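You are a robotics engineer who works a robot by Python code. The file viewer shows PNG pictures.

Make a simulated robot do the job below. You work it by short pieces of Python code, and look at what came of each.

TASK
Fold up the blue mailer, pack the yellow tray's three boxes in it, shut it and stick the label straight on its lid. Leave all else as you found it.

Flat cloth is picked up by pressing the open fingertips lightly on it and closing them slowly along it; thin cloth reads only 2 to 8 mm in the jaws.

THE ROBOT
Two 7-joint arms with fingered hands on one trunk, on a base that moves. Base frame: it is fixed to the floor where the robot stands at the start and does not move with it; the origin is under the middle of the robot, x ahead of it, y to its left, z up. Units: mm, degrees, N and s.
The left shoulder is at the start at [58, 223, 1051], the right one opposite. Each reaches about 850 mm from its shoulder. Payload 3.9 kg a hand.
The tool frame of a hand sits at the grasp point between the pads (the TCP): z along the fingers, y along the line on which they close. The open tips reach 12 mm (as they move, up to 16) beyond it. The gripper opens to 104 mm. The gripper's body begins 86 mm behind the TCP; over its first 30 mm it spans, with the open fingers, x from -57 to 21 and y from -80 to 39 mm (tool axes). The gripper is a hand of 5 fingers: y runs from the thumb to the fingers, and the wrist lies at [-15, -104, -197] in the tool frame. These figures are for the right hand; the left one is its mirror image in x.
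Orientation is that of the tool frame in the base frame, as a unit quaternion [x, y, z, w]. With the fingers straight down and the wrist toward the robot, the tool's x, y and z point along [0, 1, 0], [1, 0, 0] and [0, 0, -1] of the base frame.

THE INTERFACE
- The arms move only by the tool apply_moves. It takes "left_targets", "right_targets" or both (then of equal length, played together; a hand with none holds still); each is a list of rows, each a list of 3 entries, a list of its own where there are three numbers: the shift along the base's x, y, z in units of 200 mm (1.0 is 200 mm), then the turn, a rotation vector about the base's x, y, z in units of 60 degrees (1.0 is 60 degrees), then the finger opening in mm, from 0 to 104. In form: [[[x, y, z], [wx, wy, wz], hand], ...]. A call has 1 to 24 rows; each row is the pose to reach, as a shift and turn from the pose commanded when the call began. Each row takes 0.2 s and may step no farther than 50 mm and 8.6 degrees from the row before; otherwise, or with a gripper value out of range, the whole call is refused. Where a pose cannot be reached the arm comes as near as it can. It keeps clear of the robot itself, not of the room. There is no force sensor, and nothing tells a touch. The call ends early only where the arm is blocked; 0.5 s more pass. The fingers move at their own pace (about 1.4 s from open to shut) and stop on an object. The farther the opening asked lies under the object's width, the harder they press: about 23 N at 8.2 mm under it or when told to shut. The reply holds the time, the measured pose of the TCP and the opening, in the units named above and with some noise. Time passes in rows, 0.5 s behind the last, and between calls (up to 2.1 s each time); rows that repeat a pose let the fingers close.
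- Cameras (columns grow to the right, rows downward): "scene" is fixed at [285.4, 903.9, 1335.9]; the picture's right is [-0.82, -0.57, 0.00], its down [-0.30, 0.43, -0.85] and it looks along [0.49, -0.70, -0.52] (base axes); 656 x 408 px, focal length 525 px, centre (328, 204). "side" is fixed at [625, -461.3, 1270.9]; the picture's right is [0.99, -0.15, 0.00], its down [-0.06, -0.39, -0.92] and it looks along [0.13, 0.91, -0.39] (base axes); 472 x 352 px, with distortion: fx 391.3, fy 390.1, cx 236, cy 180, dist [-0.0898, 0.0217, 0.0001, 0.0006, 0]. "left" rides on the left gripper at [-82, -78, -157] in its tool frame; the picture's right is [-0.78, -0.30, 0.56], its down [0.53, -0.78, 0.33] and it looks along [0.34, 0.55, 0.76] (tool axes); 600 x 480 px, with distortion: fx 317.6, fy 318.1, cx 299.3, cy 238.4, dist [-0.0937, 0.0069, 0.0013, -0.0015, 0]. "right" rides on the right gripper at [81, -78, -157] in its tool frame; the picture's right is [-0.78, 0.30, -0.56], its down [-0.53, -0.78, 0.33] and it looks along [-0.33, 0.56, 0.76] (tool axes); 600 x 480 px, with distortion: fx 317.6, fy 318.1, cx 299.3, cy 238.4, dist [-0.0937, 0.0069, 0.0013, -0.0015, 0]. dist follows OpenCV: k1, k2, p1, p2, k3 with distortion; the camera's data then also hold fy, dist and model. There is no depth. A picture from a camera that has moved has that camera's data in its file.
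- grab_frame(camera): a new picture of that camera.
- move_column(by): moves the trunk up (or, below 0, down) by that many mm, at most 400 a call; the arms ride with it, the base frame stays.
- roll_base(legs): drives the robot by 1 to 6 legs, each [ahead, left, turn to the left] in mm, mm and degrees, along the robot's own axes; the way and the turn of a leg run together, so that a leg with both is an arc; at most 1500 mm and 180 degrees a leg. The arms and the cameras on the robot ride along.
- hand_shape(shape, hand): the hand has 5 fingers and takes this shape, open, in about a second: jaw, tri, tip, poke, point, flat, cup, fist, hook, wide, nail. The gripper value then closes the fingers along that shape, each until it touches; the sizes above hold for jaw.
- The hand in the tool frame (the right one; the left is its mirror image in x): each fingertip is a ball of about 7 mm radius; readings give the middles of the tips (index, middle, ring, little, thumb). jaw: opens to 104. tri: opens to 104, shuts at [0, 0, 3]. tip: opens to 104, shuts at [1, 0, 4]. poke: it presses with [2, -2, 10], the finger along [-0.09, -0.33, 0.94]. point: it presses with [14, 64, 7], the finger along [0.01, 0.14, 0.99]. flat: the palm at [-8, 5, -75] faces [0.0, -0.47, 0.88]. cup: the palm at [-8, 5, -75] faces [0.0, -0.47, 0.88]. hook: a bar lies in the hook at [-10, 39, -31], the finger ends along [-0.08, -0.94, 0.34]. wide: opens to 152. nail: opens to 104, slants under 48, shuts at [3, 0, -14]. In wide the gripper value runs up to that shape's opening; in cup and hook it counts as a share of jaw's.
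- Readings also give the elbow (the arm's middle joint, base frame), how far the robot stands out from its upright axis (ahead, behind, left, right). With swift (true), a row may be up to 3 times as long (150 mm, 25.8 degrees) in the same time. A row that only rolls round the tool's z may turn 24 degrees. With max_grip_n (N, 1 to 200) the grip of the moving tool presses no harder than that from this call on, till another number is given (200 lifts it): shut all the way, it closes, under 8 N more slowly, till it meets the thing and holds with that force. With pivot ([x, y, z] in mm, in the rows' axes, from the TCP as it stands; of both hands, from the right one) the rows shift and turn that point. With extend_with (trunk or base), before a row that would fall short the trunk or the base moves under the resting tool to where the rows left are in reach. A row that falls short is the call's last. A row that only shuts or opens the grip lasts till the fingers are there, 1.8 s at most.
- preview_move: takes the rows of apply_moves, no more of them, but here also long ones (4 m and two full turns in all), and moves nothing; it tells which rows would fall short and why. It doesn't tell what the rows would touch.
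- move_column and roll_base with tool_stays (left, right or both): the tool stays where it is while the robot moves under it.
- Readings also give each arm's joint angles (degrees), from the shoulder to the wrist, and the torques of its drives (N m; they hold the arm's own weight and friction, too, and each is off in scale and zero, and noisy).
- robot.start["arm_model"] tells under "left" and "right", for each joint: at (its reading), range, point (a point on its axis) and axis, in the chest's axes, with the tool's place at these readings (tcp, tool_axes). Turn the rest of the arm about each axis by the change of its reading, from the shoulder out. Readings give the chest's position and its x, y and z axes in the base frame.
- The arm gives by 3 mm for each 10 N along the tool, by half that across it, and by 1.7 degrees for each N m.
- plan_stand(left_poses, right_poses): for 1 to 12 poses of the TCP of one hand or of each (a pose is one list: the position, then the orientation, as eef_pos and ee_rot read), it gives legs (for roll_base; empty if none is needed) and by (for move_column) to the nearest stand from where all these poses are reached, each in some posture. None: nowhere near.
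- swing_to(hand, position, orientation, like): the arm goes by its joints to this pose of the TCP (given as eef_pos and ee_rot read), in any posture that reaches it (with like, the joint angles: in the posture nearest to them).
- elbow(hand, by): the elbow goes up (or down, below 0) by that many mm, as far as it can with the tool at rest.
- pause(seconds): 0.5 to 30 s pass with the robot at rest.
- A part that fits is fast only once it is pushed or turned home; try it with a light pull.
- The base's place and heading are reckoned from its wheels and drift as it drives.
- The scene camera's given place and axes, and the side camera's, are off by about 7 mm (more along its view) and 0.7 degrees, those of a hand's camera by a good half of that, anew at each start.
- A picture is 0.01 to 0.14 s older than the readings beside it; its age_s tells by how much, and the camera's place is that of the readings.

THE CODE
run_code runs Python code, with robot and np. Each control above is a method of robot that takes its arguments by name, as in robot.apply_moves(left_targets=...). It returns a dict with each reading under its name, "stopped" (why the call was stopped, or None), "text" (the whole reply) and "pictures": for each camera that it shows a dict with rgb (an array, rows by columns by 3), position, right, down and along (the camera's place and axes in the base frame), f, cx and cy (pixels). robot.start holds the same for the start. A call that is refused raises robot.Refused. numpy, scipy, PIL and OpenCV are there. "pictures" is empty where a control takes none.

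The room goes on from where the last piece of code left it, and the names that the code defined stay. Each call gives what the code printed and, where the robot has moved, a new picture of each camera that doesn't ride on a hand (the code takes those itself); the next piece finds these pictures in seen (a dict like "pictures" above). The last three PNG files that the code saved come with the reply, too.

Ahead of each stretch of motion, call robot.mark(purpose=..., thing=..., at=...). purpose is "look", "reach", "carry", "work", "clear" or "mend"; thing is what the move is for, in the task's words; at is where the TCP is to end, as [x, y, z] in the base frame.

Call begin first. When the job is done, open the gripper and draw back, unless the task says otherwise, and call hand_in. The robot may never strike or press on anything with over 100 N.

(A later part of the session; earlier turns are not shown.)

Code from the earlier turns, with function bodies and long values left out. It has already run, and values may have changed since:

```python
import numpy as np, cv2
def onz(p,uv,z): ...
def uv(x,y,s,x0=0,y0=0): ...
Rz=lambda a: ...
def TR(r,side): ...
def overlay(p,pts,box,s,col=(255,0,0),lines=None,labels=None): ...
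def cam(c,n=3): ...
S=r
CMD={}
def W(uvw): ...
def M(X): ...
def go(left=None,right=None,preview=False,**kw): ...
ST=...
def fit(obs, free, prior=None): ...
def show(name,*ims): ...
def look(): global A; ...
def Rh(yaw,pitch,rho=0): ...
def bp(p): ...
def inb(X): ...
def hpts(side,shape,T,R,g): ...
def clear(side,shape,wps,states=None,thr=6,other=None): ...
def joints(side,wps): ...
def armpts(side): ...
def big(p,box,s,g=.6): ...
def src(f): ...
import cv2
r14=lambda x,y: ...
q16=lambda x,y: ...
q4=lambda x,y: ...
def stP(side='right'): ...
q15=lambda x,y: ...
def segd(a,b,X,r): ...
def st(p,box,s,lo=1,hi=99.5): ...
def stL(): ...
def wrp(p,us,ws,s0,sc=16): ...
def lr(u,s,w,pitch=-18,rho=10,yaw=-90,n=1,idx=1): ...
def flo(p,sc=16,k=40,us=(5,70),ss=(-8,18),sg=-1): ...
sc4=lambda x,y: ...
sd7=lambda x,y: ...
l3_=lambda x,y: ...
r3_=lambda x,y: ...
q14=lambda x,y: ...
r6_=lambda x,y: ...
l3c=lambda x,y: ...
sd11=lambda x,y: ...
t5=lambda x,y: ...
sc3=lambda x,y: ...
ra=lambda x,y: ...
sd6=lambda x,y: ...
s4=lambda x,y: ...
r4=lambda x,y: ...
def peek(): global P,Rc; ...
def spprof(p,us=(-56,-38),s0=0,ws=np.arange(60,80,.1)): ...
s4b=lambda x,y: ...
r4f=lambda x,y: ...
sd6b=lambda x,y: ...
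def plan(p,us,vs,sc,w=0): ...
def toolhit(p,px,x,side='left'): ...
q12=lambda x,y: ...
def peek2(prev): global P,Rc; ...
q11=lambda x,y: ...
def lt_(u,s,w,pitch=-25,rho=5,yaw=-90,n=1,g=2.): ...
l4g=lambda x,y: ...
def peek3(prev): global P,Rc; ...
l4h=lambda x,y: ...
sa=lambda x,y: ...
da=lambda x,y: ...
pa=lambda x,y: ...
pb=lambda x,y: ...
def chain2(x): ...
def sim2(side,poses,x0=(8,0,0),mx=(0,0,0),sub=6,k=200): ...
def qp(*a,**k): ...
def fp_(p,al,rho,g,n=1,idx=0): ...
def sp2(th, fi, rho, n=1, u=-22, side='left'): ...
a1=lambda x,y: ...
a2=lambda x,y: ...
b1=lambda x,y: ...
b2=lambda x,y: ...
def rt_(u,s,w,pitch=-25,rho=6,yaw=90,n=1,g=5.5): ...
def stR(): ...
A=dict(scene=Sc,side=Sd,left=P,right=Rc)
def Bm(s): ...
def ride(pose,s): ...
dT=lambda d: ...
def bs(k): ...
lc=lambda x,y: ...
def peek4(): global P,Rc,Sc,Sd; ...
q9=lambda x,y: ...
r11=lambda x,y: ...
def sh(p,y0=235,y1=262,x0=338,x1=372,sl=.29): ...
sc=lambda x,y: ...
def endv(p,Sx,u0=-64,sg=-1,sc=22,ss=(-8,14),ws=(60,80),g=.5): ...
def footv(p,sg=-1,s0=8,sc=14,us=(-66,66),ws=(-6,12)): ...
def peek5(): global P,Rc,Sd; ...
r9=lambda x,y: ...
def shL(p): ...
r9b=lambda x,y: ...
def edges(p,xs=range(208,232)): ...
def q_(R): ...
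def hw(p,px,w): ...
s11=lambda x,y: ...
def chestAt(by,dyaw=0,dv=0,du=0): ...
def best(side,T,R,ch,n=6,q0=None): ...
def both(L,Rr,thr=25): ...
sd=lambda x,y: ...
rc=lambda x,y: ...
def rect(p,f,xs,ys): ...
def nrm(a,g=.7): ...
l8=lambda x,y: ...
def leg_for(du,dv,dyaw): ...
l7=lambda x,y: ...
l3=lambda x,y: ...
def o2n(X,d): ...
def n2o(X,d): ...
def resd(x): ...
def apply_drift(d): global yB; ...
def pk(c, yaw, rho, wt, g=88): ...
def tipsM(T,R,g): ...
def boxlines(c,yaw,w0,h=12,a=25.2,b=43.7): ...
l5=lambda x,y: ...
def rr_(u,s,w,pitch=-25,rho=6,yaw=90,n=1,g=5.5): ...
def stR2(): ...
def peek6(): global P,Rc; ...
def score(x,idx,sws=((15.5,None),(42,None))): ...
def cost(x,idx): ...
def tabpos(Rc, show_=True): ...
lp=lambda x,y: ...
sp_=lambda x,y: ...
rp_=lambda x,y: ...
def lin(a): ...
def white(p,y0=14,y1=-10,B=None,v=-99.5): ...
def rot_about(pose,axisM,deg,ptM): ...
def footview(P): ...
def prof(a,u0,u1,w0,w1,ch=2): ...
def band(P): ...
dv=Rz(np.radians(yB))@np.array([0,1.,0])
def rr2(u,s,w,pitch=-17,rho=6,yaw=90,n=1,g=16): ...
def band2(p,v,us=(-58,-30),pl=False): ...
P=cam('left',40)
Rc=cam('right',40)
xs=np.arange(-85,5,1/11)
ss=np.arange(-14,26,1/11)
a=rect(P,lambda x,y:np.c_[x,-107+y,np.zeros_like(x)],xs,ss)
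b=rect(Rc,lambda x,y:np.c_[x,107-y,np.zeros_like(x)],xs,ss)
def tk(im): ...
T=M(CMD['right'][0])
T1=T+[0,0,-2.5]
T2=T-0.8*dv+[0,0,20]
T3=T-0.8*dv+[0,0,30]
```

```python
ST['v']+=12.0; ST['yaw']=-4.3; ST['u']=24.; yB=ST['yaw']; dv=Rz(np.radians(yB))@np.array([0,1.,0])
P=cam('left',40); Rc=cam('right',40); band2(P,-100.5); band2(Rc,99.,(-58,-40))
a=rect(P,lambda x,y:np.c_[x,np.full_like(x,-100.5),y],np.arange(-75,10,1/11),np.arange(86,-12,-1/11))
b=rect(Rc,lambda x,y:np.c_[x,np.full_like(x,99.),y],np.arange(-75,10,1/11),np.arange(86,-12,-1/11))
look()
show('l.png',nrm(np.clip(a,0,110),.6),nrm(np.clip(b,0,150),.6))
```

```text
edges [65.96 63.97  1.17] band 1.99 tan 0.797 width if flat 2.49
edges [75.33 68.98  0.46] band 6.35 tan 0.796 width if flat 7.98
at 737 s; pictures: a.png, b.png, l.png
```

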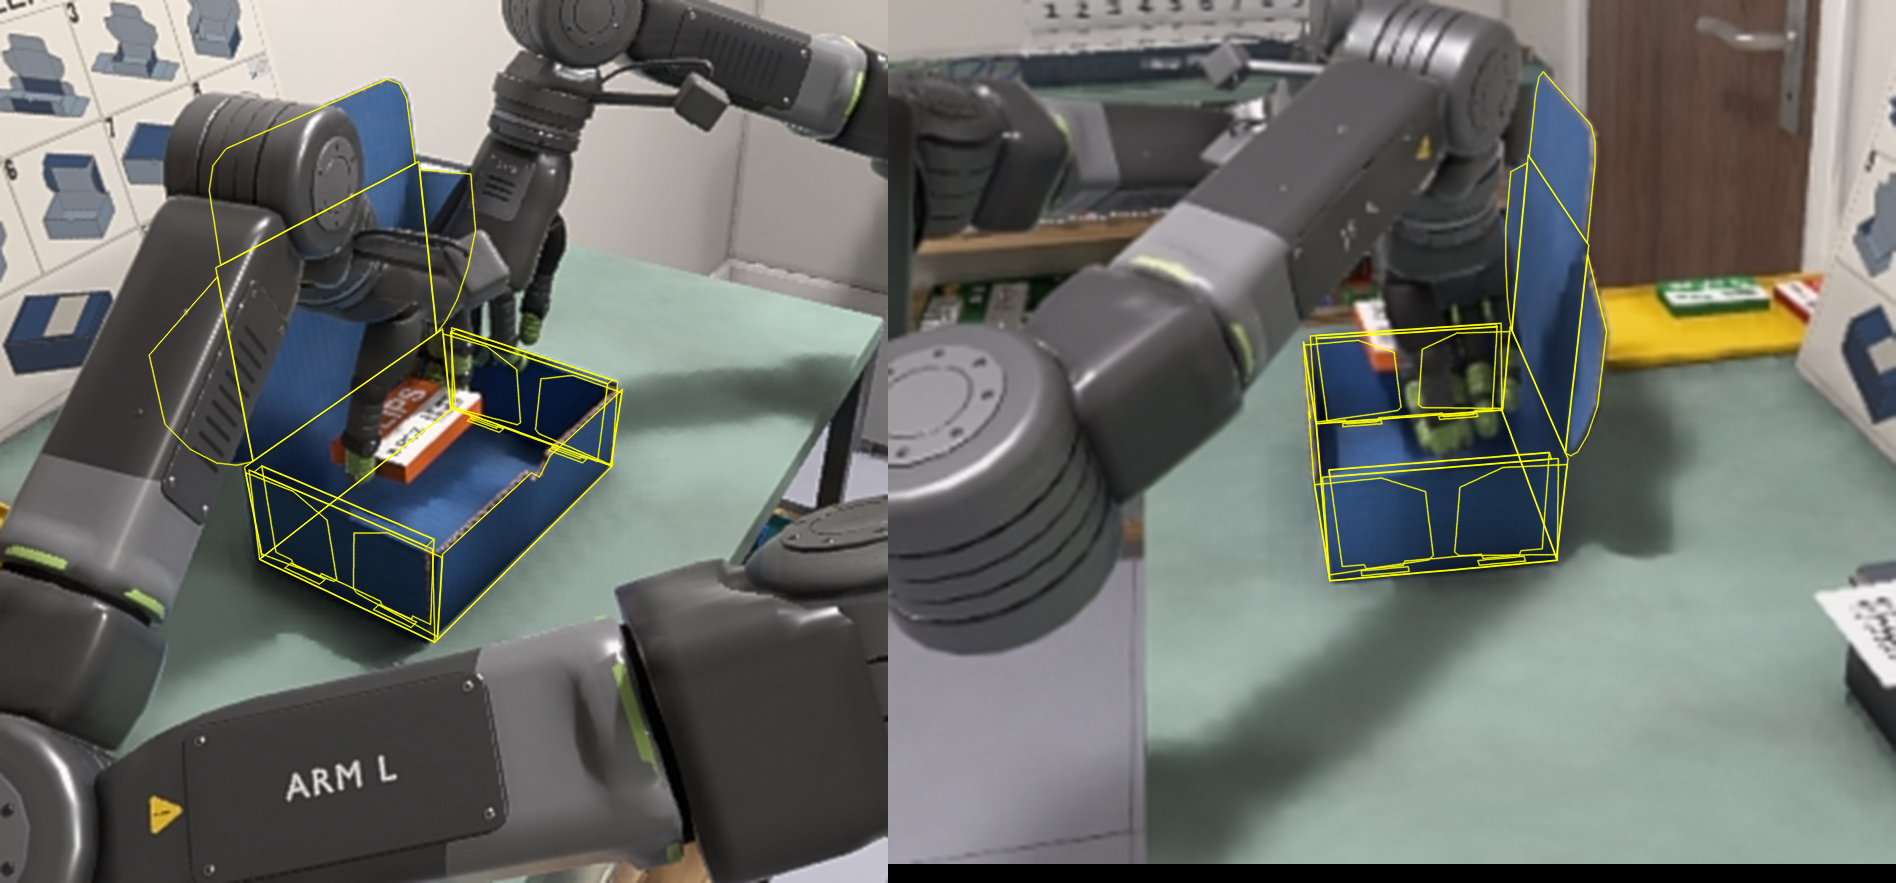

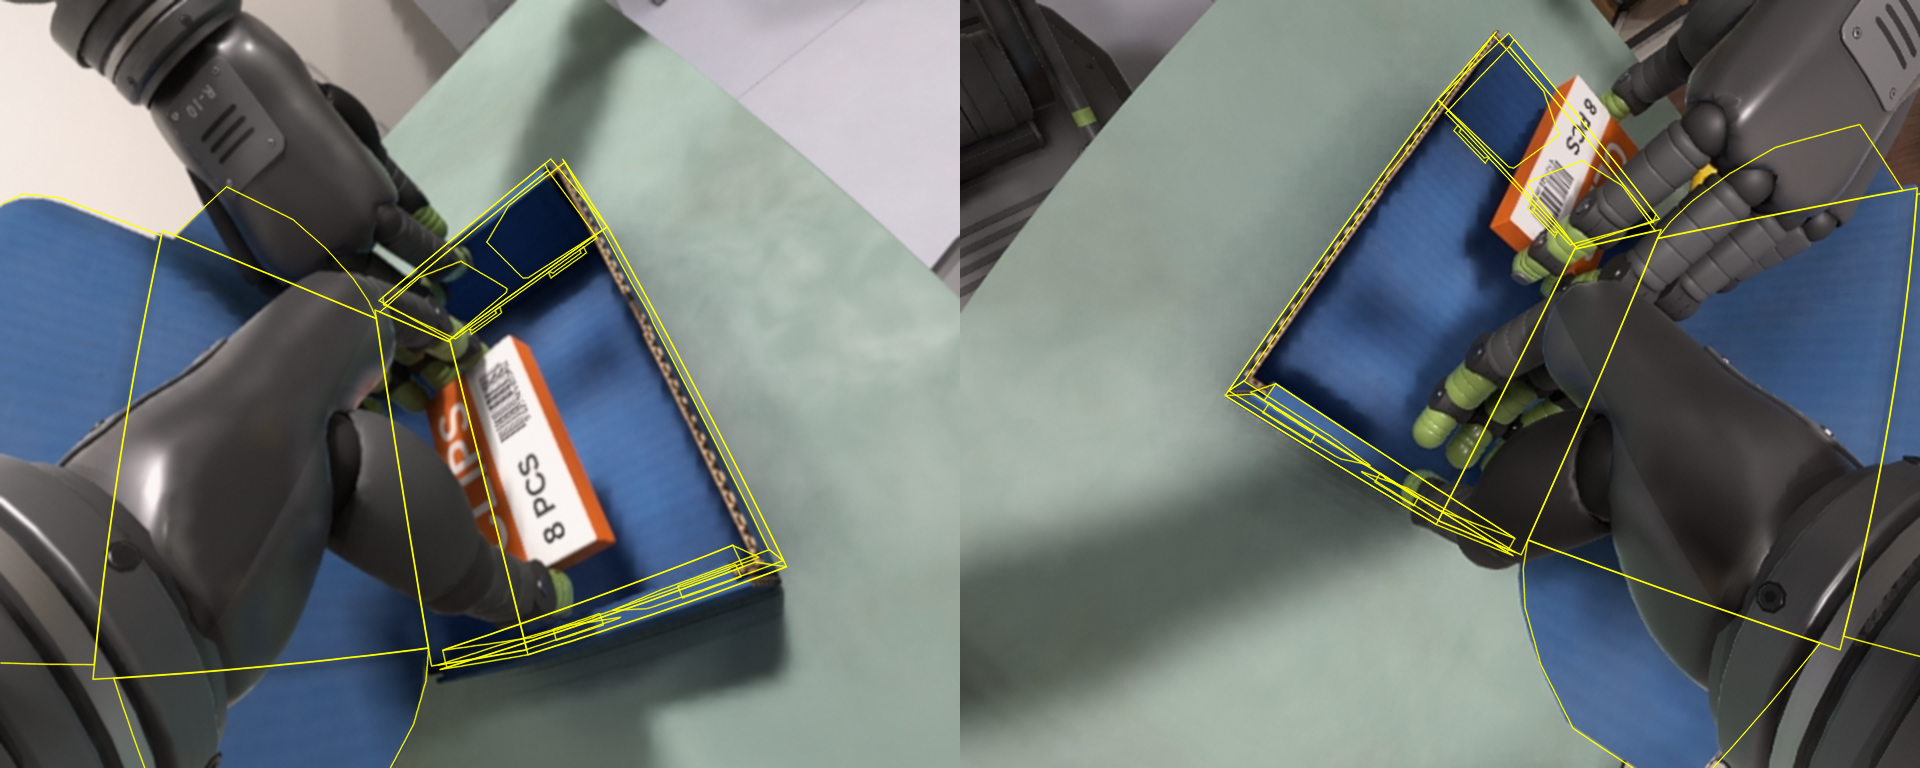

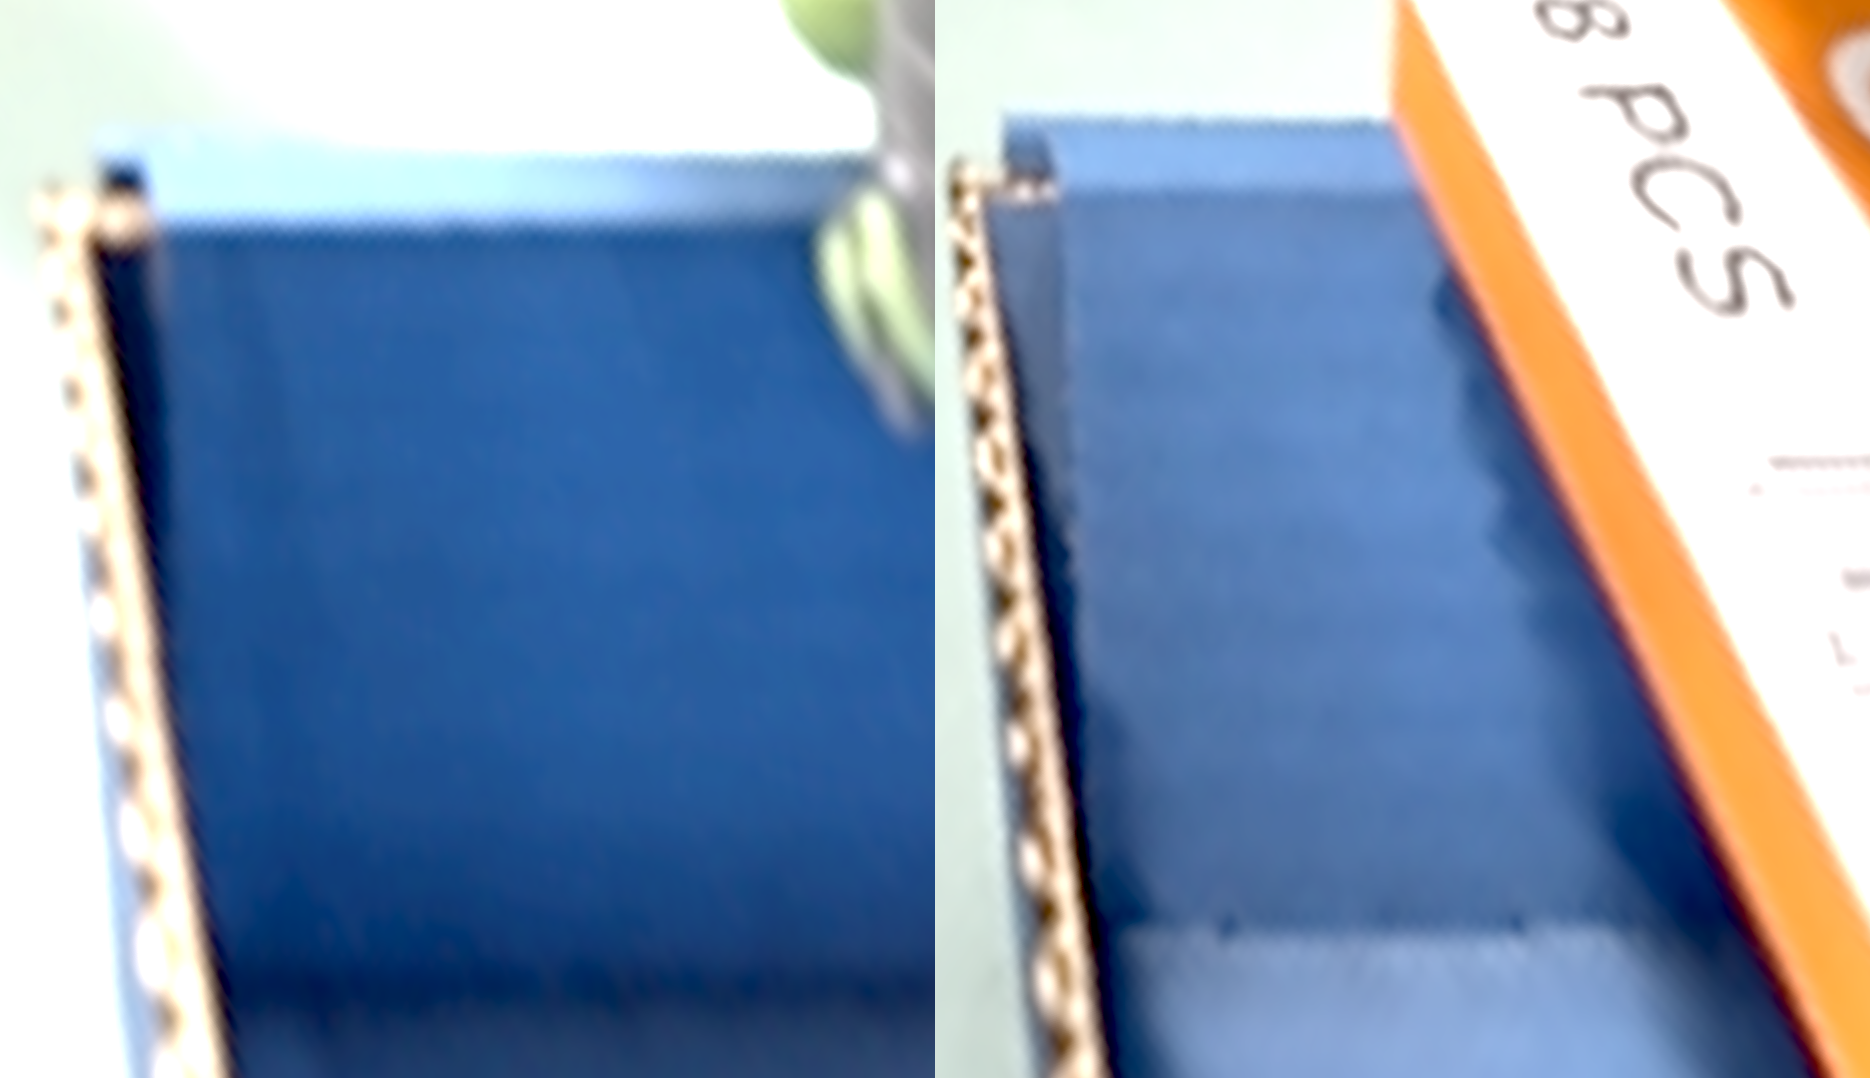

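```python
obs=[(A['left'],b1(782,582),'base',(-68,107,-2)),(A['left'],b1(438,682),'outL',(68,176,-2)),(A['left'],b1(560,166),'front',(-134,-104.5,-1)),(A['left'],b1(762,572),'front',(-134,104.5,-1)),
     (A['right'],b2(1227,395),'base',(-68,-107,-2)),(A['right'],b2(1249,381),'front',(-134,-104.5,-1)),(A['right'],b2(1497,33),'front',(-134,104.5,-1)),
     (A['side'],a2(1329,581),'base',(-68,-107,-2)),(A['side'],a2(1557,561),'base',(68,-107,-2))]
fit(obs,['u','v','yaw']); yB=ST['yaw']; dv=Rz(np.radians(yB))@np.array([0,1.,0])
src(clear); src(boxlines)
cO=bp([0,0,0]); print(cO)
Rl=Rh(-90+yB+1,0,4)
L=[((cO[0]-3,cO[1]+6,88),Rl,None),((cO[0]-2,cO[1]+2,30),Rl,None),((cO[0]-2,cO[1]+2,12),Rl,None)]
print(clear('left','jaw',[(a,b,86) for a,b,_ in L],None,12))
overlay(A['left'],[],(0,0,600,480),2,lines=boxlines(M(TR(S,'left')[0])[:2]+[1.5,-2],-89,M(TR(S,'left')[0])[2]-11))
```

```text
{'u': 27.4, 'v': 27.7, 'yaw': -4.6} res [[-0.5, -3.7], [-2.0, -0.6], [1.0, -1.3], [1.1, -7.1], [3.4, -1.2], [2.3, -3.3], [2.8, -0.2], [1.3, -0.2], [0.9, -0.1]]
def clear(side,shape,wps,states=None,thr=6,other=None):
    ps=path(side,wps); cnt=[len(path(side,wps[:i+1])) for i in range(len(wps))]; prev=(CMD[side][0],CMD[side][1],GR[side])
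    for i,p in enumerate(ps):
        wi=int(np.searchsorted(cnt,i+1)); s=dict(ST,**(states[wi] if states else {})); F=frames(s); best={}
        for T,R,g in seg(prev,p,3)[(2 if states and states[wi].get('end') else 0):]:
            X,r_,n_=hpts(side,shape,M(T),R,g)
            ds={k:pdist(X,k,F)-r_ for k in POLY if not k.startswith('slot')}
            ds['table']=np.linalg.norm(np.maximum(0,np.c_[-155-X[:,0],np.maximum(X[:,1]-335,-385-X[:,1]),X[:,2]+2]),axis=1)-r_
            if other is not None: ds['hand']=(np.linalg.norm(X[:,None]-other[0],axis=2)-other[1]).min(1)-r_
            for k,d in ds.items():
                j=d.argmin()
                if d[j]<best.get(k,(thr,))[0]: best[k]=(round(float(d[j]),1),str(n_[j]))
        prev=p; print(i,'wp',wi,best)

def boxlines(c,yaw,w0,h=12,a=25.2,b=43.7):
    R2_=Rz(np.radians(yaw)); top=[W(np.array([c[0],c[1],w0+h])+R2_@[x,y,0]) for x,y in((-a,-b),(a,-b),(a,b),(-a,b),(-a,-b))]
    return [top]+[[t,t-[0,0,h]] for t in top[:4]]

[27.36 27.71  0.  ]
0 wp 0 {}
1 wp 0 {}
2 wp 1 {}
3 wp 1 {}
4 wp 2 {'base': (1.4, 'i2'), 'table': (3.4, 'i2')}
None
at 737 s; pictures: none, as the robot has not moved
```

```python
Rr=CMD['right'][1]
Rw=[((12,-95,104),None,30,1),((-5,-160,125),None,30,2)]
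L=[((cO[0]-2,cO[1]+28,93),Rl,None,1),((cO[0]-2,cO[1]+8,80),Rl,None,1),((cO[0]-2,cO[1]+4,30),Rl,None,2),((cO[0]-2,cO[1]+4,15),Rl,None,2)]
both([(a,b,86,n) for a,b,_,n in L],Rw); clear('right','jaw',Rw,None,12)
tq_l=None
robot.mark(purpose='carry',thing='orange box',at=W(L[-1][0]).tolist())
r=go(left=L,right=Rw)
tq_l=np.array(S['left_joint torques'])
look()
```

```text
[(14, 'm1', 'm1'), (27, 'm1', 'm1'), (70, 'm1', 'm1'), (83, 'm1', 'm1'), (89, 'm1', 'm1'), (94, 'm1', 'm1')]
0 wp 0 {'spR': (5.8, 'i2'), 'inR': (5.9, 'i2')}
1 wp 1 {}
2 wp 1 {}
left tcp [26.2  32.37 14.41] err [ 0.84  0.66 -0.59] 0.3deg g 86.0 q [ 64.  56. -38. 121.  86. -79. -14.] tq [12.46, 5.04, 6.42, 0.98, 0.23, 1.1, -0.23]
   tips [[17.5, -17.3, 10.5], [34.4, -18.9, 11.4], [50.5, -19.7, 16.9], [64.9, -16.8, 30.9], [29.4, 79.7, 10.6]]
right tcp [  -4.8  -158.89  123.51] err [ 0.2   1.11 -1.49] 0.4deg g 28.3 q [104.  14. -65.  81.  98. -98. -44.] tq [16.91, 0.92, 5.8, 1.41, 0.22, 0.5, 0.08]
   tips [[-9.6, -139.4, 113.3], [8.2, -139.7, 114.7], [24.3, -139.1, 119.8], [38.6, -134.7, 131.6], [-6.6, -181.3, 127.3]]
  >> left joints allow a turn about the tool's z of: [150.0, -160.0]
  >> right joints allow a turn about the tool's z of: [200.0, -80.0]
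at 738 s; pictures: scene, side, a.png, b.png
```

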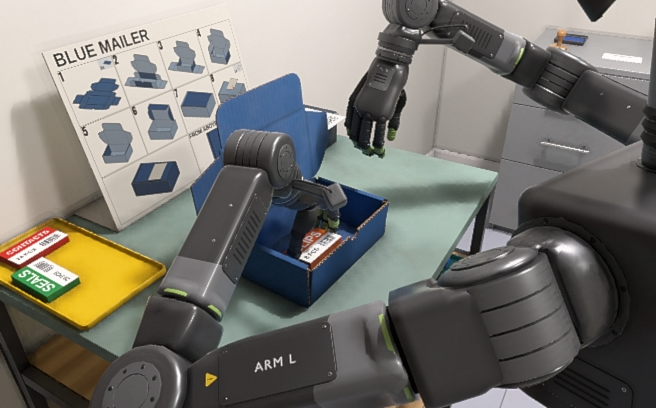

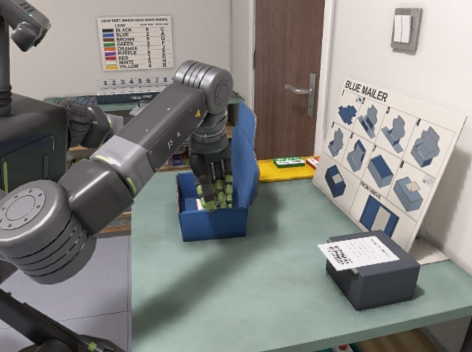

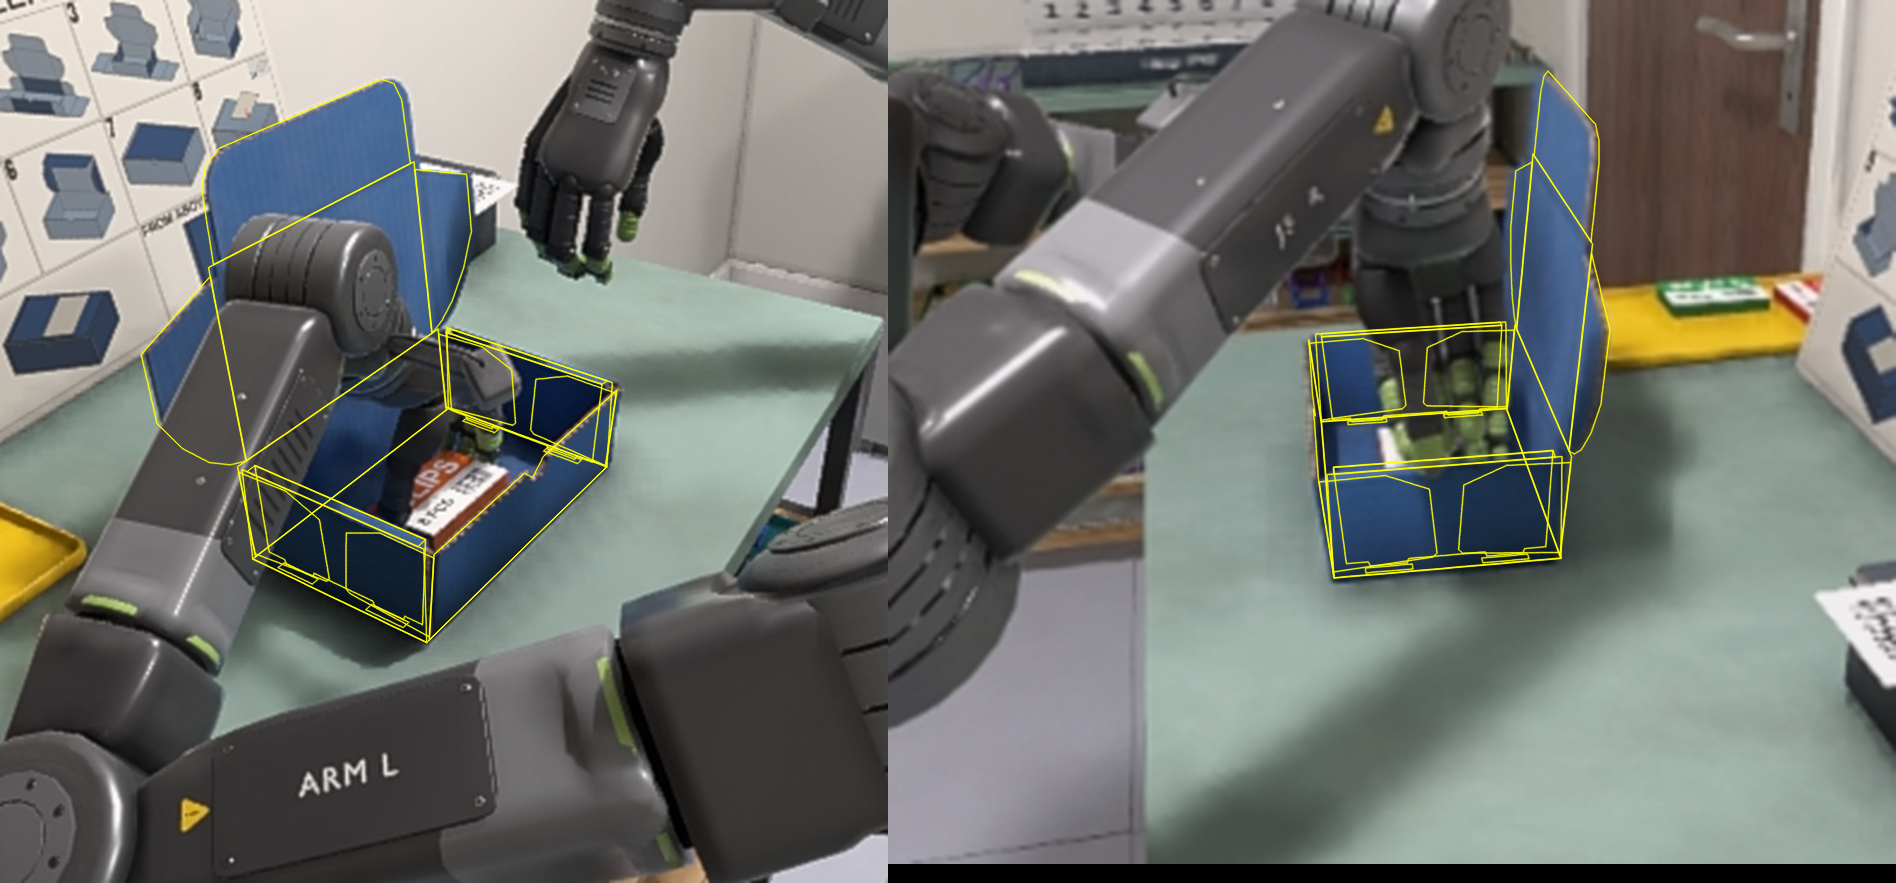

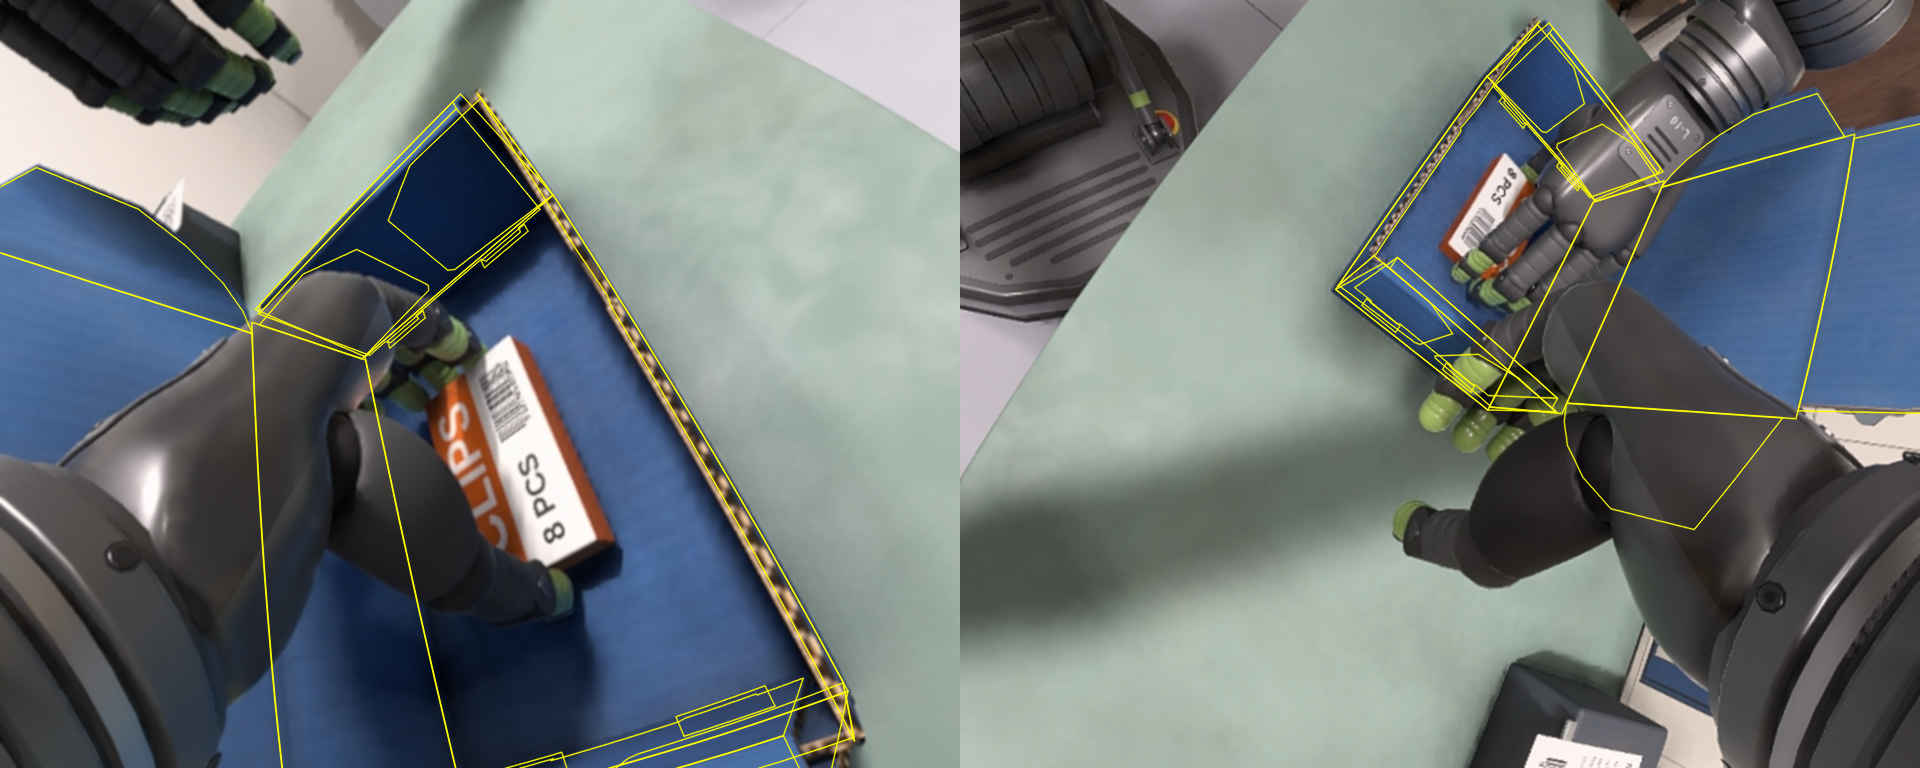

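```python
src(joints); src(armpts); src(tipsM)
for rho in (18,24,30,38):
    T,R=pk((413,245),-89,rho,9,96)
    X,r_,n_=hpts('left','jaw',T,R,100)
    print(rho,T.round(1),'max u',(X[:,0]+r_).max().round(1),n_[(X[:,0]+r_).argmax()],'min v',(X[:,1]-r_).min().round(1))
    joints('left',[((24,60,105),Rh(-92,0,8),96,1),((40,200,112),Rh(-90,0,12),96,1),((200,250,95),Rh(-89,0,rho),96,1),(T+[-10,0,30],R,96,1),(T,R,96,1)])
```

```text
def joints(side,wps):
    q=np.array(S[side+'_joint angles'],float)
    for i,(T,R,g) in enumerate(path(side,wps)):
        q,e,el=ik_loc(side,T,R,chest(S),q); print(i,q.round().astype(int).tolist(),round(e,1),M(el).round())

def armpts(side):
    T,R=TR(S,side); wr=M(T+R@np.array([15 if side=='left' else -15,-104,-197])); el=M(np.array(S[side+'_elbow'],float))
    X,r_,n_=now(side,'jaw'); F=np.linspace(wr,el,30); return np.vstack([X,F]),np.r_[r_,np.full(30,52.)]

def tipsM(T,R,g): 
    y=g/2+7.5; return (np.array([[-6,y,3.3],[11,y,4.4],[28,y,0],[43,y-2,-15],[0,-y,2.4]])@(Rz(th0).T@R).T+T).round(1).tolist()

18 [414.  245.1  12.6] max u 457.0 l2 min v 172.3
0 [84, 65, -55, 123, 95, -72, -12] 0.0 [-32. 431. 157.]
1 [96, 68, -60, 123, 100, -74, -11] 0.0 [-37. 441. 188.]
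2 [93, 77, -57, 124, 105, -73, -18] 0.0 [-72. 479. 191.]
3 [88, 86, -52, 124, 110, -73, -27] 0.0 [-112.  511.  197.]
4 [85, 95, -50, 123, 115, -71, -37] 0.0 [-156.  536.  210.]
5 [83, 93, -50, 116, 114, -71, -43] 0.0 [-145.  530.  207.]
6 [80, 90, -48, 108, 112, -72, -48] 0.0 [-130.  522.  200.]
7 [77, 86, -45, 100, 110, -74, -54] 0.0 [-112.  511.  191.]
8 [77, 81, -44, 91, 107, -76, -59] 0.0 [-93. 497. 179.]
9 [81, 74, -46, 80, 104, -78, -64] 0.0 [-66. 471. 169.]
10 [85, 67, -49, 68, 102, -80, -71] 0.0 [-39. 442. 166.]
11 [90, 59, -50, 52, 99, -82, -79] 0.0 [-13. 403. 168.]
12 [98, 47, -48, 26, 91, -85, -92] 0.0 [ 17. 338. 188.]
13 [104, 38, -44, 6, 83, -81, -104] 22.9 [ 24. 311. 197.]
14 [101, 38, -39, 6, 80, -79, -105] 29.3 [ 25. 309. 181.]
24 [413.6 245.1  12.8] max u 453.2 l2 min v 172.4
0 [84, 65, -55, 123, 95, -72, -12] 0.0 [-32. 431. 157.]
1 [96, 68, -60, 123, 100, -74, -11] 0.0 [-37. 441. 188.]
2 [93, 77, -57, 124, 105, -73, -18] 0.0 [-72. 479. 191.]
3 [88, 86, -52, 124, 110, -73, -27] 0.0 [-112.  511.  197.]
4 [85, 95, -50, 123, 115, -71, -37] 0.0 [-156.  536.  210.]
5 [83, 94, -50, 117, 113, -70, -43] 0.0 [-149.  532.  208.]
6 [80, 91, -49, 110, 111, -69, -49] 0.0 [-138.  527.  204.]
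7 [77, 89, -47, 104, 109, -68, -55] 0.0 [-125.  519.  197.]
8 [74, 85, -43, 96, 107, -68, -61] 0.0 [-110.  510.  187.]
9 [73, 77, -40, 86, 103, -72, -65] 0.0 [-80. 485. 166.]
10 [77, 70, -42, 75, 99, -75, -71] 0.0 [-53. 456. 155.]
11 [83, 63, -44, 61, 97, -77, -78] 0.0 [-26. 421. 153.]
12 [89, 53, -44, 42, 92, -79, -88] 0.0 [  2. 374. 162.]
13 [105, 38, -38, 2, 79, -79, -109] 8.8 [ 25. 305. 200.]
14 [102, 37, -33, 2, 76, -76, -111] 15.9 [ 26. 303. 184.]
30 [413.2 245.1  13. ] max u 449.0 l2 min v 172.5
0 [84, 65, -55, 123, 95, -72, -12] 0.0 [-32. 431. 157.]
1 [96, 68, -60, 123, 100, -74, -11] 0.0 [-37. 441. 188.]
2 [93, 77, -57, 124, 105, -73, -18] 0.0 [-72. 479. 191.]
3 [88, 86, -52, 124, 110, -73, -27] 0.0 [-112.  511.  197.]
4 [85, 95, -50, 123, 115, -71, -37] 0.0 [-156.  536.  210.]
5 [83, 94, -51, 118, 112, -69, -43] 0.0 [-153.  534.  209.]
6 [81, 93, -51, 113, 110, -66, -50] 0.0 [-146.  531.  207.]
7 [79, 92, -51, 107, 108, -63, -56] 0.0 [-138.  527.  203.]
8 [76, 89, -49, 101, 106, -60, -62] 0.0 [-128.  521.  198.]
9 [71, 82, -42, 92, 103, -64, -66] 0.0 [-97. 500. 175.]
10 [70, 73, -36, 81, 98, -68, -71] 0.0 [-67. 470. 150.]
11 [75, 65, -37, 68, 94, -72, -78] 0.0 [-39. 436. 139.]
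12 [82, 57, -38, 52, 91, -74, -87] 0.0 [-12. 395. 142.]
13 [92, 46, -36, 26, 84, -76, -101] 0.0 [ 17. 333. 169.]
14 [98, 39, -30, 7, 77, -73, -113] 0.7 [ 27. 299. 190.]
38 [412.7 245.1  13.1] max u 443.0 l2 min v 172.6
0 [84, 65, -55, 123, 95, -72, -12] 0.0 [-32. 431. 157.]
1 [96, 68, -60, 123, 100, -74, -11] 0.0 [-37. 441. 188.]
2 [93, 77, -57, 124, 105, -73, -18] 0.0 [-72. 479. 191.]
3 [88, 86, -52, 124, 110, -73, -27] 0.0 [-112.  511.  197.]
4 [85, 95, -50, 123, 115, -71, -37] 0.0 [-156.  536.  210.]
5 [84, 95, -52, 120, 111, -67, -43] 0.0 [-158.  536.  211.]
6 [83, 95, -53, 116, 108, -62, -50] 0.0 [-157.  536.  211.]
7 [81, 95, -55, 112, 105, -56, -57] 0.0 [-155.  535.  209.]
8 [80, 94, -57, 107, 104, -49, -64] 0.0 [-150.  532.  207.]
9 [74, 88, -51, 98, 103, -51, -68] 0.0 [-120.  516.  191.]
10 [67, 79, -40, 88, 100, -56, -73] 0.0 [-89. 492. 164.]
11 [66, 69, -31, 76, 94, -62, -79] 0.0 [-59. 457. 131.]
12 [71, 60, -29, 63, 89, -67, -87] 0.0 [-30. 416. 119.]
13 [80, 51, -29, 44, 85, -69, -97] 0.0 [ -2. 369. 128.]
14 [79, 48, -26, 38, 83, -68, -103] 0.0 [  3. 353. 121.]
at 738 s; pictures: none, as the robot has not moved
```

```python
Tc=M(CMD['left'][0]); Tr,Rr_=pk((412,245),-89,37,9,96)
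L0=[(Tc+[0,0,-3.2],None,None,1),(Tc+[0,0,-3.2],None,97,2)]
L1=[(Tc+[0,2,40],None,98,1),(Tc+[-2,14,84],None,98,1),((22,125,106),Rh(-92,0,8),98),((35,225,108),Rh(-90,0,14),98),((140,266,92),Rh(-89,0,28),98),((300,256,62),Rh(-89,0,37),98),(Tr+[-14,0,28],Rr_,98)]
clear('left','jaw',L0+L1,None,14); joints('left',L0+L1)
```

```text
0 wp 0 {'base': (1.1, 'i2'), 'table': (3.1, 'i2')}
1 wp 1 {'base': (1.1, 'i2'), 'table': (3.1, 'i2')}
2 wp 1 {'base': (1.2, 'i2'), 'table': (3.2, 'i2')}
3 wp 2 {}
4 wp 3 {}
5 wp 4 {}
6 wp 4 {}
7 wp 4 {}
8 wp 5 {}
9 wp 5 {}
10 wp 5 {}
11 wp 6 {}
12 wp 6 {'dustL': (6.3, 'l2')}
13 wp 6 {'dustL': (7.5, 'r2')}
14 wp 6 {'dustL': (9.3, 'm1')}
15 wp 7 {}
16 wp 7 {}
17 wp 7 {}
18 wp 7 {}
19 wp 7 {}
20 wp 8 {}
21 wp 8 {}
22 wp 8 {}
0 [76, 62, -55, 121, 90, -69, -14] 0.0 [-31. 421. 130.]
1 [80, 63, -60, 121, 91, -66, -14] 0.0 [-30. 424. 141.]
2 [81, 64, -61, 121, 91, -66, -14] 0.0 [-30. 425. 145.]
3 [89, 64, -62, 120, 97, -70, -13] 0.0 [-25. 422. 165.]
4 [96, 65, -62, 119, 103, -74, -13] 0.0 [-26. 426. 187.]
5 [95, 70, -60, 121, 104, -74, -15] 0.0 [-45. 450. 188.]
6 [94, 75, -58, 123, 106, -74, -18] 0.0 [-65. 472. 189.]
7 [91, 80, -54, 125, 108, -74, -21] 0.0 [-88. 493. 191.]
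8 [86, 88, -50, 125, 111, -72, -28] 0.0 [-120.  516.  198.]
9 [84, 95, -50, 125, 115, -70, -35] 0.0 [-156.  535.  211.]
10 [89, 101, -56, 124, 118, -69, -43] 0.0 [-189.  548.  216.]
11 [91, 101, -59, 122, 115, -67, -47] 0.0 [-188.  548.  214.]
12 [91, 101, -62, 119, 113, -64, -52] 0.0 [-186.  548.  212.]
13 [91, 100, -63, 115, 112, -62, -56] 0.0 [-183.  547.  211.]
14 [91, 100, -65, 112, 111, -58, -61] 0.0 [-179.  545.  210.]
15 [87, 96, -63, 107, 109, -57, -64] 0.0 [-159.  537.  207.]
16 [82, 92, -59, 101, 108, -55, -67] 0.0 [-139.  527.  201.]
17 [76, 87, -52, 95, 106, -55, -70] 0.0 [-118.  515.  191.]
18 [68, 81, -43, 89, 103, -57, -73] 0.0 [-97. 499. 171.]
19 [64, 74, -33, 82, 96, -61, -76] 0.0 [-75. 476. 143.]
20 [66, 65, -29, 72, 92, -65, -81] 0.0 [-50. 444. 123.]
21 [72, 59, -29, 60, 89, -68, -88] 0.0 [-27. 411. 119.]
22 [79, 52, -29, 46, 86, -69, -96] 0.0 [ -4. 372. 127.]
at 738 s; pictures: none, as the robot has not moved
```

```python
L1=[(Tc+[0,2,40],None,98,1),(Tc+[-2,14,84],None,98,1),((20,130,106),Rh(-92,0,8),98),((30,238,106),Rh(-90,0,15),98),((140,282,90),Rh(-89,0,28),98),((300,262,62),Rh(-89,0,37),98),(Tr+[-14,0,28],Rr_,98)]
clear('left','jaw',L0+L1,None,16)
robot.mark(purpose='carry',thing='orange box',at=W(L0[0][0]).tolist())
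r=go(left=L0)
robot.mark(purpose='reach',thing='red box',at=W(L1[-1][0]).tolist())
r=go(left=L1)
P=cam('left',20); Rc=cam('right',10)
show('a.png',overlay(P,[],(100,80,500,440),3,lines=boxlines((412,245),1,1)) ,big(Rc,(200,0,440,240),3,.8))
```

```text
0 wp 0 {'base': (1.1, 'i2'), 'table': (3.1, 'i2')}
1 wp 1 {'base': (1.1, 'i2'), 'table': (3.1, 'i2')}
2 wp 1 {'base': (1.2, 'i2'), 'table': (3.2, 'i2')}
3 wp 2 {'base': (15.7, 'i2')}
4 wp 3 {}
5 wp 4 {}
6 wp 4 {}
7 wp 4 {}
8 wp 5 {}
9 wp 5 {}
10 wp 5 {}
11 wp 5 {}
12 wp 6 {}
13 wp 6 {}
14 wp 6 {}
15 wp 6 {}
16 wp 7 {}
17 wp 7 {}
18 wp 7 {}
19 wp 7 {}
20 wp 7 {}
21 wp 8 {}
22 wp 8 {}
23 wp 8 {}
left tcp [25.54 31.72 11.91] err [0.18 0.01 0.11] 0.3deg g 97.0 q [ 63.  56. -38. 121.  85. -79. -14.] tq [12.93, 4.11, 6.31, 1.52, 0.22, 1.02, -0.13]
   tips [[16.2, -22.9, 7.6], [33.4, -24.9, 8.8], [50.7, -27.2, 14.0], [64.1, -25.6, 32.6], [28.6, 87.2, 8.4]]
right tcp [  -4.7  -158.9   123.11] err [ 0.3   1.1  -1.89] 0.4deg g 28.3 q [104.  14. -65.  81.  98. -98. -44.] tq [17.0, 1.43, 5.88, 1.51, 0.28, 0.55, 0.17]
   tips [[-9.5, -139.4, 112.9], [8.3, -139.7, 114.3], [24.4, -139.1, 119.5], [38.7, -134.7, 131.2], [-6.5, -181.3, 126.9]]
  >> left joints allow a turn about the tool's z of: [150.0, -160.0]
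left tcp [397.43 245.93  43.71] err [-0.36  0.79  2.63] 0.3deg g 96.6 q [ 81.  54. -38.  48.  92. -66. -95.] tq [15.93, 5.64, 5.05, 3.84, 0.72, 0.94, -0.13]
   tips [[395.8, 190.6, 38.9], [409.5, 190.3, 49.5], [420.5, 189.4, 62.6], [422.0, 193.1, 86.2], [397.1, 302.3, 39.8]]
right tcp [  -4.81 -156.58  123.81] err [ 0.19  3.42 -1.19] 0.4deg g 28.3 q [104.  14. -65.  81.  99. -97. -45.] tq [17.25, 1.02, 5.95, 2.32, 0.28, 0.48, 0.2]
   tips [[-9.6, -137.0, 113.6], [8.2, -137.3, 115.0], [24.3, -136.8, 120.2], [38.6, -132.4, 131.9], [-6.6, -179.0, 127.6]]
  >> left joints allow a turn about the tool's z of: [30.0, -40.0]
at 745 s; pictures: scene, side, a.png
```

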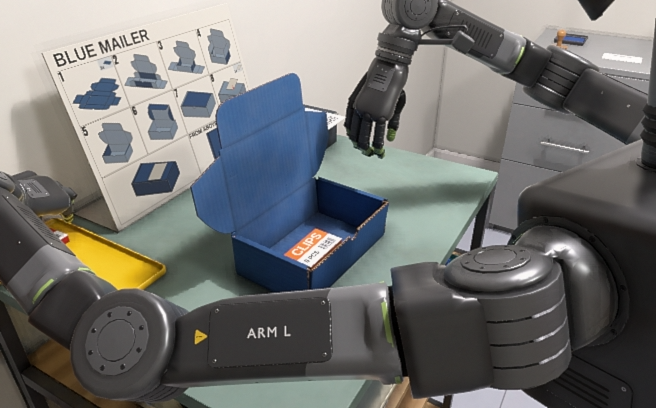

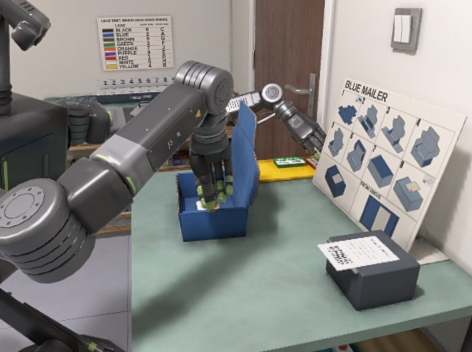

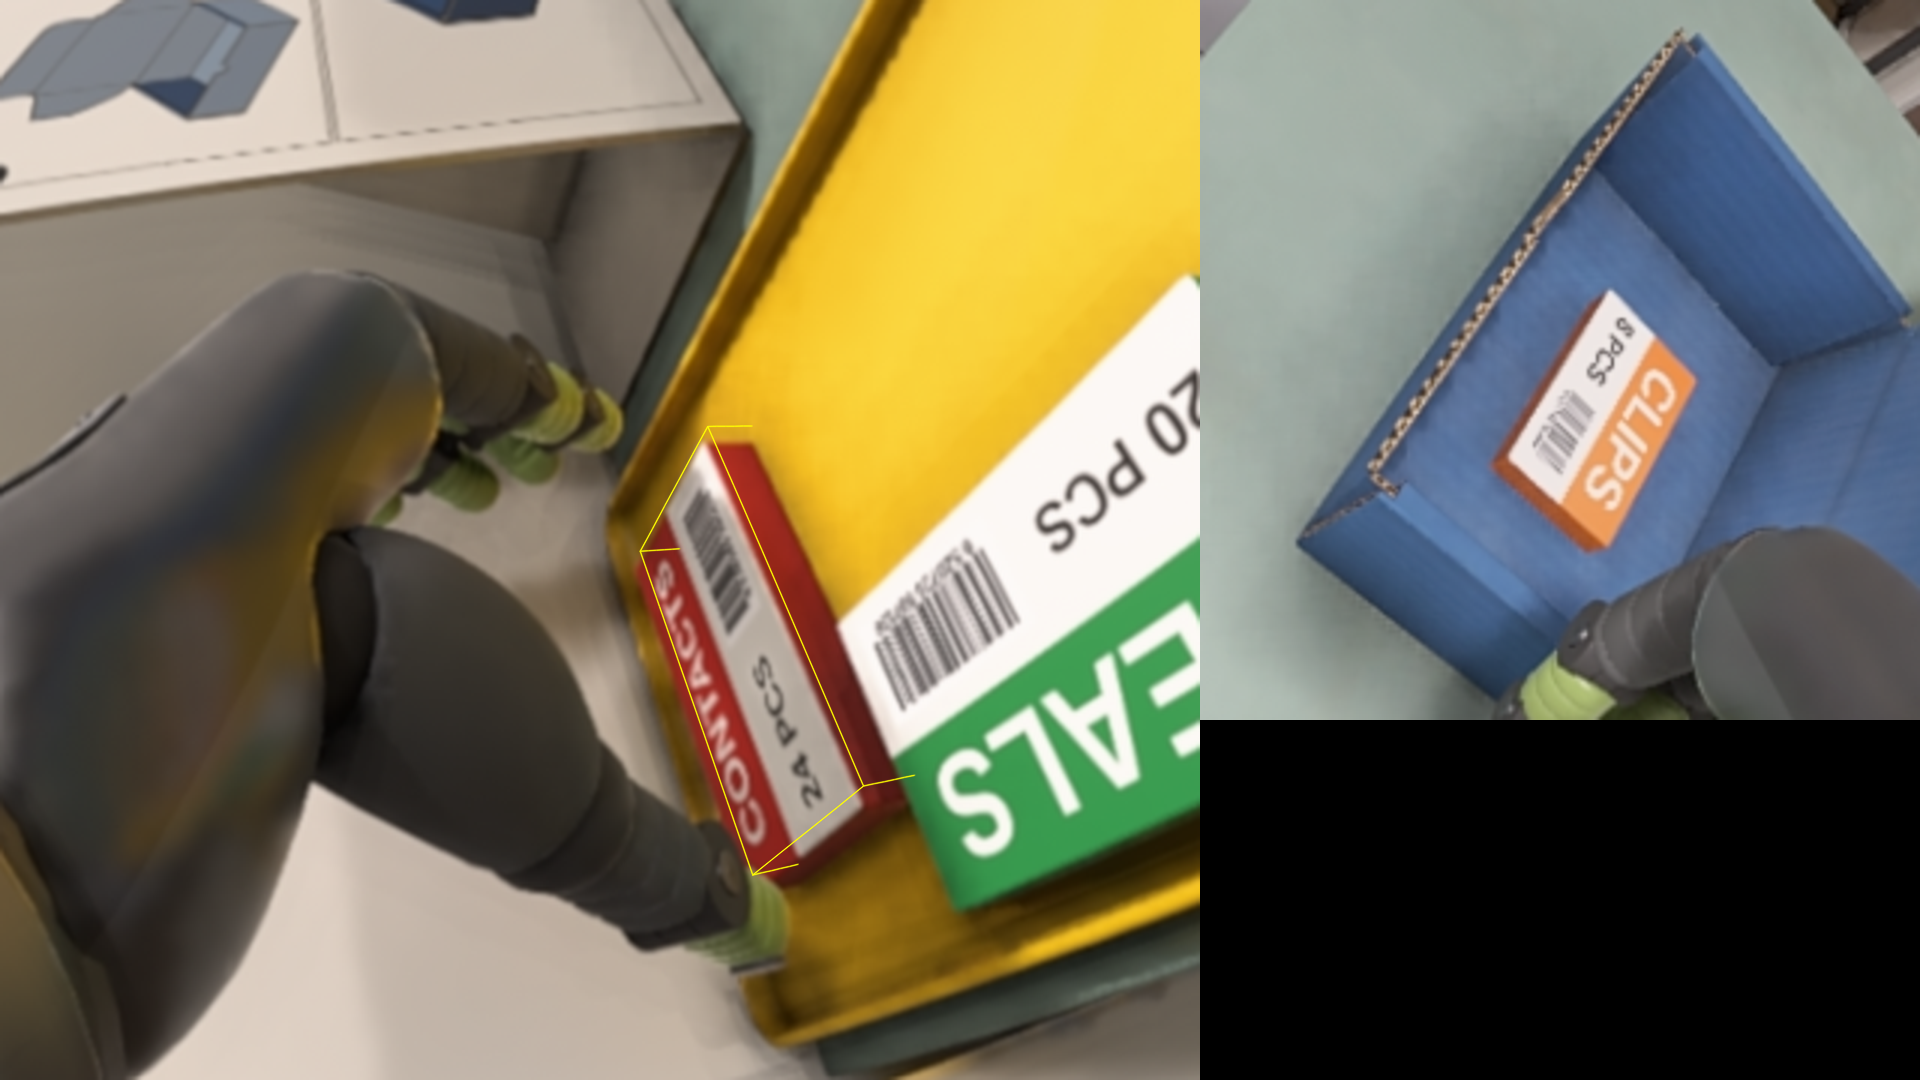

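```python
f=lambda x,y,w:M(onz(P,uv(x,y,3,100,80),W([0,0,w])[2]))
for w in (12,13):
    c=[f(707,445,w),f(862,803,w),f(638,566,w)]; print(w,np.round(c,1).tolist(),np.linalg.norm(c[0]-c[1]).round(1),np.linalg.norm(c[0]-c[2]).round(1),((c[1]+c[2])/2).round(1),np.degrees(np.arctan2(*(c[1]-c[0])[1::-1])).round(1))
print('bottom',f(752,445,1).round(1))
print('rim',[f(*p,10).round(1).tolist() for p in((608,510),(700,335),(862,5),(780,1043),(1000,965),(1195,905))])
g=[f(838,624,13),f(957,905,13),f(1188,276,13)]; print('green',np.round(g,1).tolist(),np.linalg.norm(g[0]-g[1]).round(1),np.linalg.norm(g[0]-g[2]).round(1),((g[1]+g[2])/2).round(1),np.degrees(np.arctan2(*(g[0]-g[2])[1::-1])).round(1))
fo=lambda x,y:inb(M(onz(Rc,uv(x-1200,y,3,200,0),W([0,0,12])[2]))[None])[0].round(1)
print('orange',[fo(*p).tolist() for p in((1611,291),(1696,379),(1606,544),(1507,458))])
```

```text
12 [[392.0, 202.9, 12.0], [389.7, 290.4, 12.0], [443.5, 203.1, 12.0]] 87.4 51.5 [416.6 246.7  12. ] 91.5
13 [[390.6, 204.1, 13.0], [388.4, 290.7, 13.0], [441.7, 204.2, 13.0]] 86.6 51.1 [415.  247.5  13. ] 91.5
bottom [390.5 204.4   1. ]
rim [[454.1, 176.5, 10.0], [379.9, 178.6, 10.0], [296.5, 178.2, 10.0], [454.5, 322.2, 10.0], [374.6, 323.4, 10.0], [334.5, 325.7, 10.0]]
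green [[373.8, 261.5, 13.0], [374.8, 313.1, 13.0], [285.2, 265.2, 13.0]] 51.7 88.6 [330.  289.2  13. ] -2.4
orange [[-29.6, 48.7, 12.0], [20.8, 50.3, 12.0], [21.4, -37.2, 12.0], [-28.9, -39.2, 12.0]]
at 745 s; pictures: none, as the robot has not moved
```

```python
Tr,Rr_=pk((415.2,247.5),-88.5,37,8.0,95)
robot.mark(purpose='reach',thing='red box',at=W(Tr).tolist())
r=go(left=[(Tr+[-2,0,12],Rr_,95,1),(Tr,Rr_,95,2)])
P=cam('left',10); show('a.png',overlay(P,[],(100,80,500,440),3,lines=boxlines((415.2,247.5),1.5,1)))
```

```text
left tcp [413.78 247.04  11.81] err [-1.2  -0.59 -0.27] 0.2deg g 94.6 q [  82.   50.  -37.   37.   91.  -65. -102.] tq [17.24, 4.22, 3.88, 3.21, 0.74, 0.7, -0.13]
   tips [[412.6, 191.7, 7.0], [425.9, 191.7, 17.4], [437.5, 192.2, 31.5], [438.2, 195.6, 54.7], [414.4, 302.8, 8.3]]
right tcp [  -4.51 -156.7   123.61] err [ 0.49  3.3  -1.39] 0.4deg g 28.3 q [104.  14. -65.  81.  99. -97. -45.] tq [17.06, 0.81, 6.25, 1.89, 0.19, 0.42, 0.12]
   tips [[-9.3, -137.2, 113.4], [8.5, -137.5, 114.8], [24.6, -136.9, 120.0], [38.9, -132.5, 131.7], [-6.3, -179.1, 127.4]]
  >> left joints allow a turn about the tool's z of: [10.0, -40.0]
at 746 s; pictures: scene, side, a.png
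```

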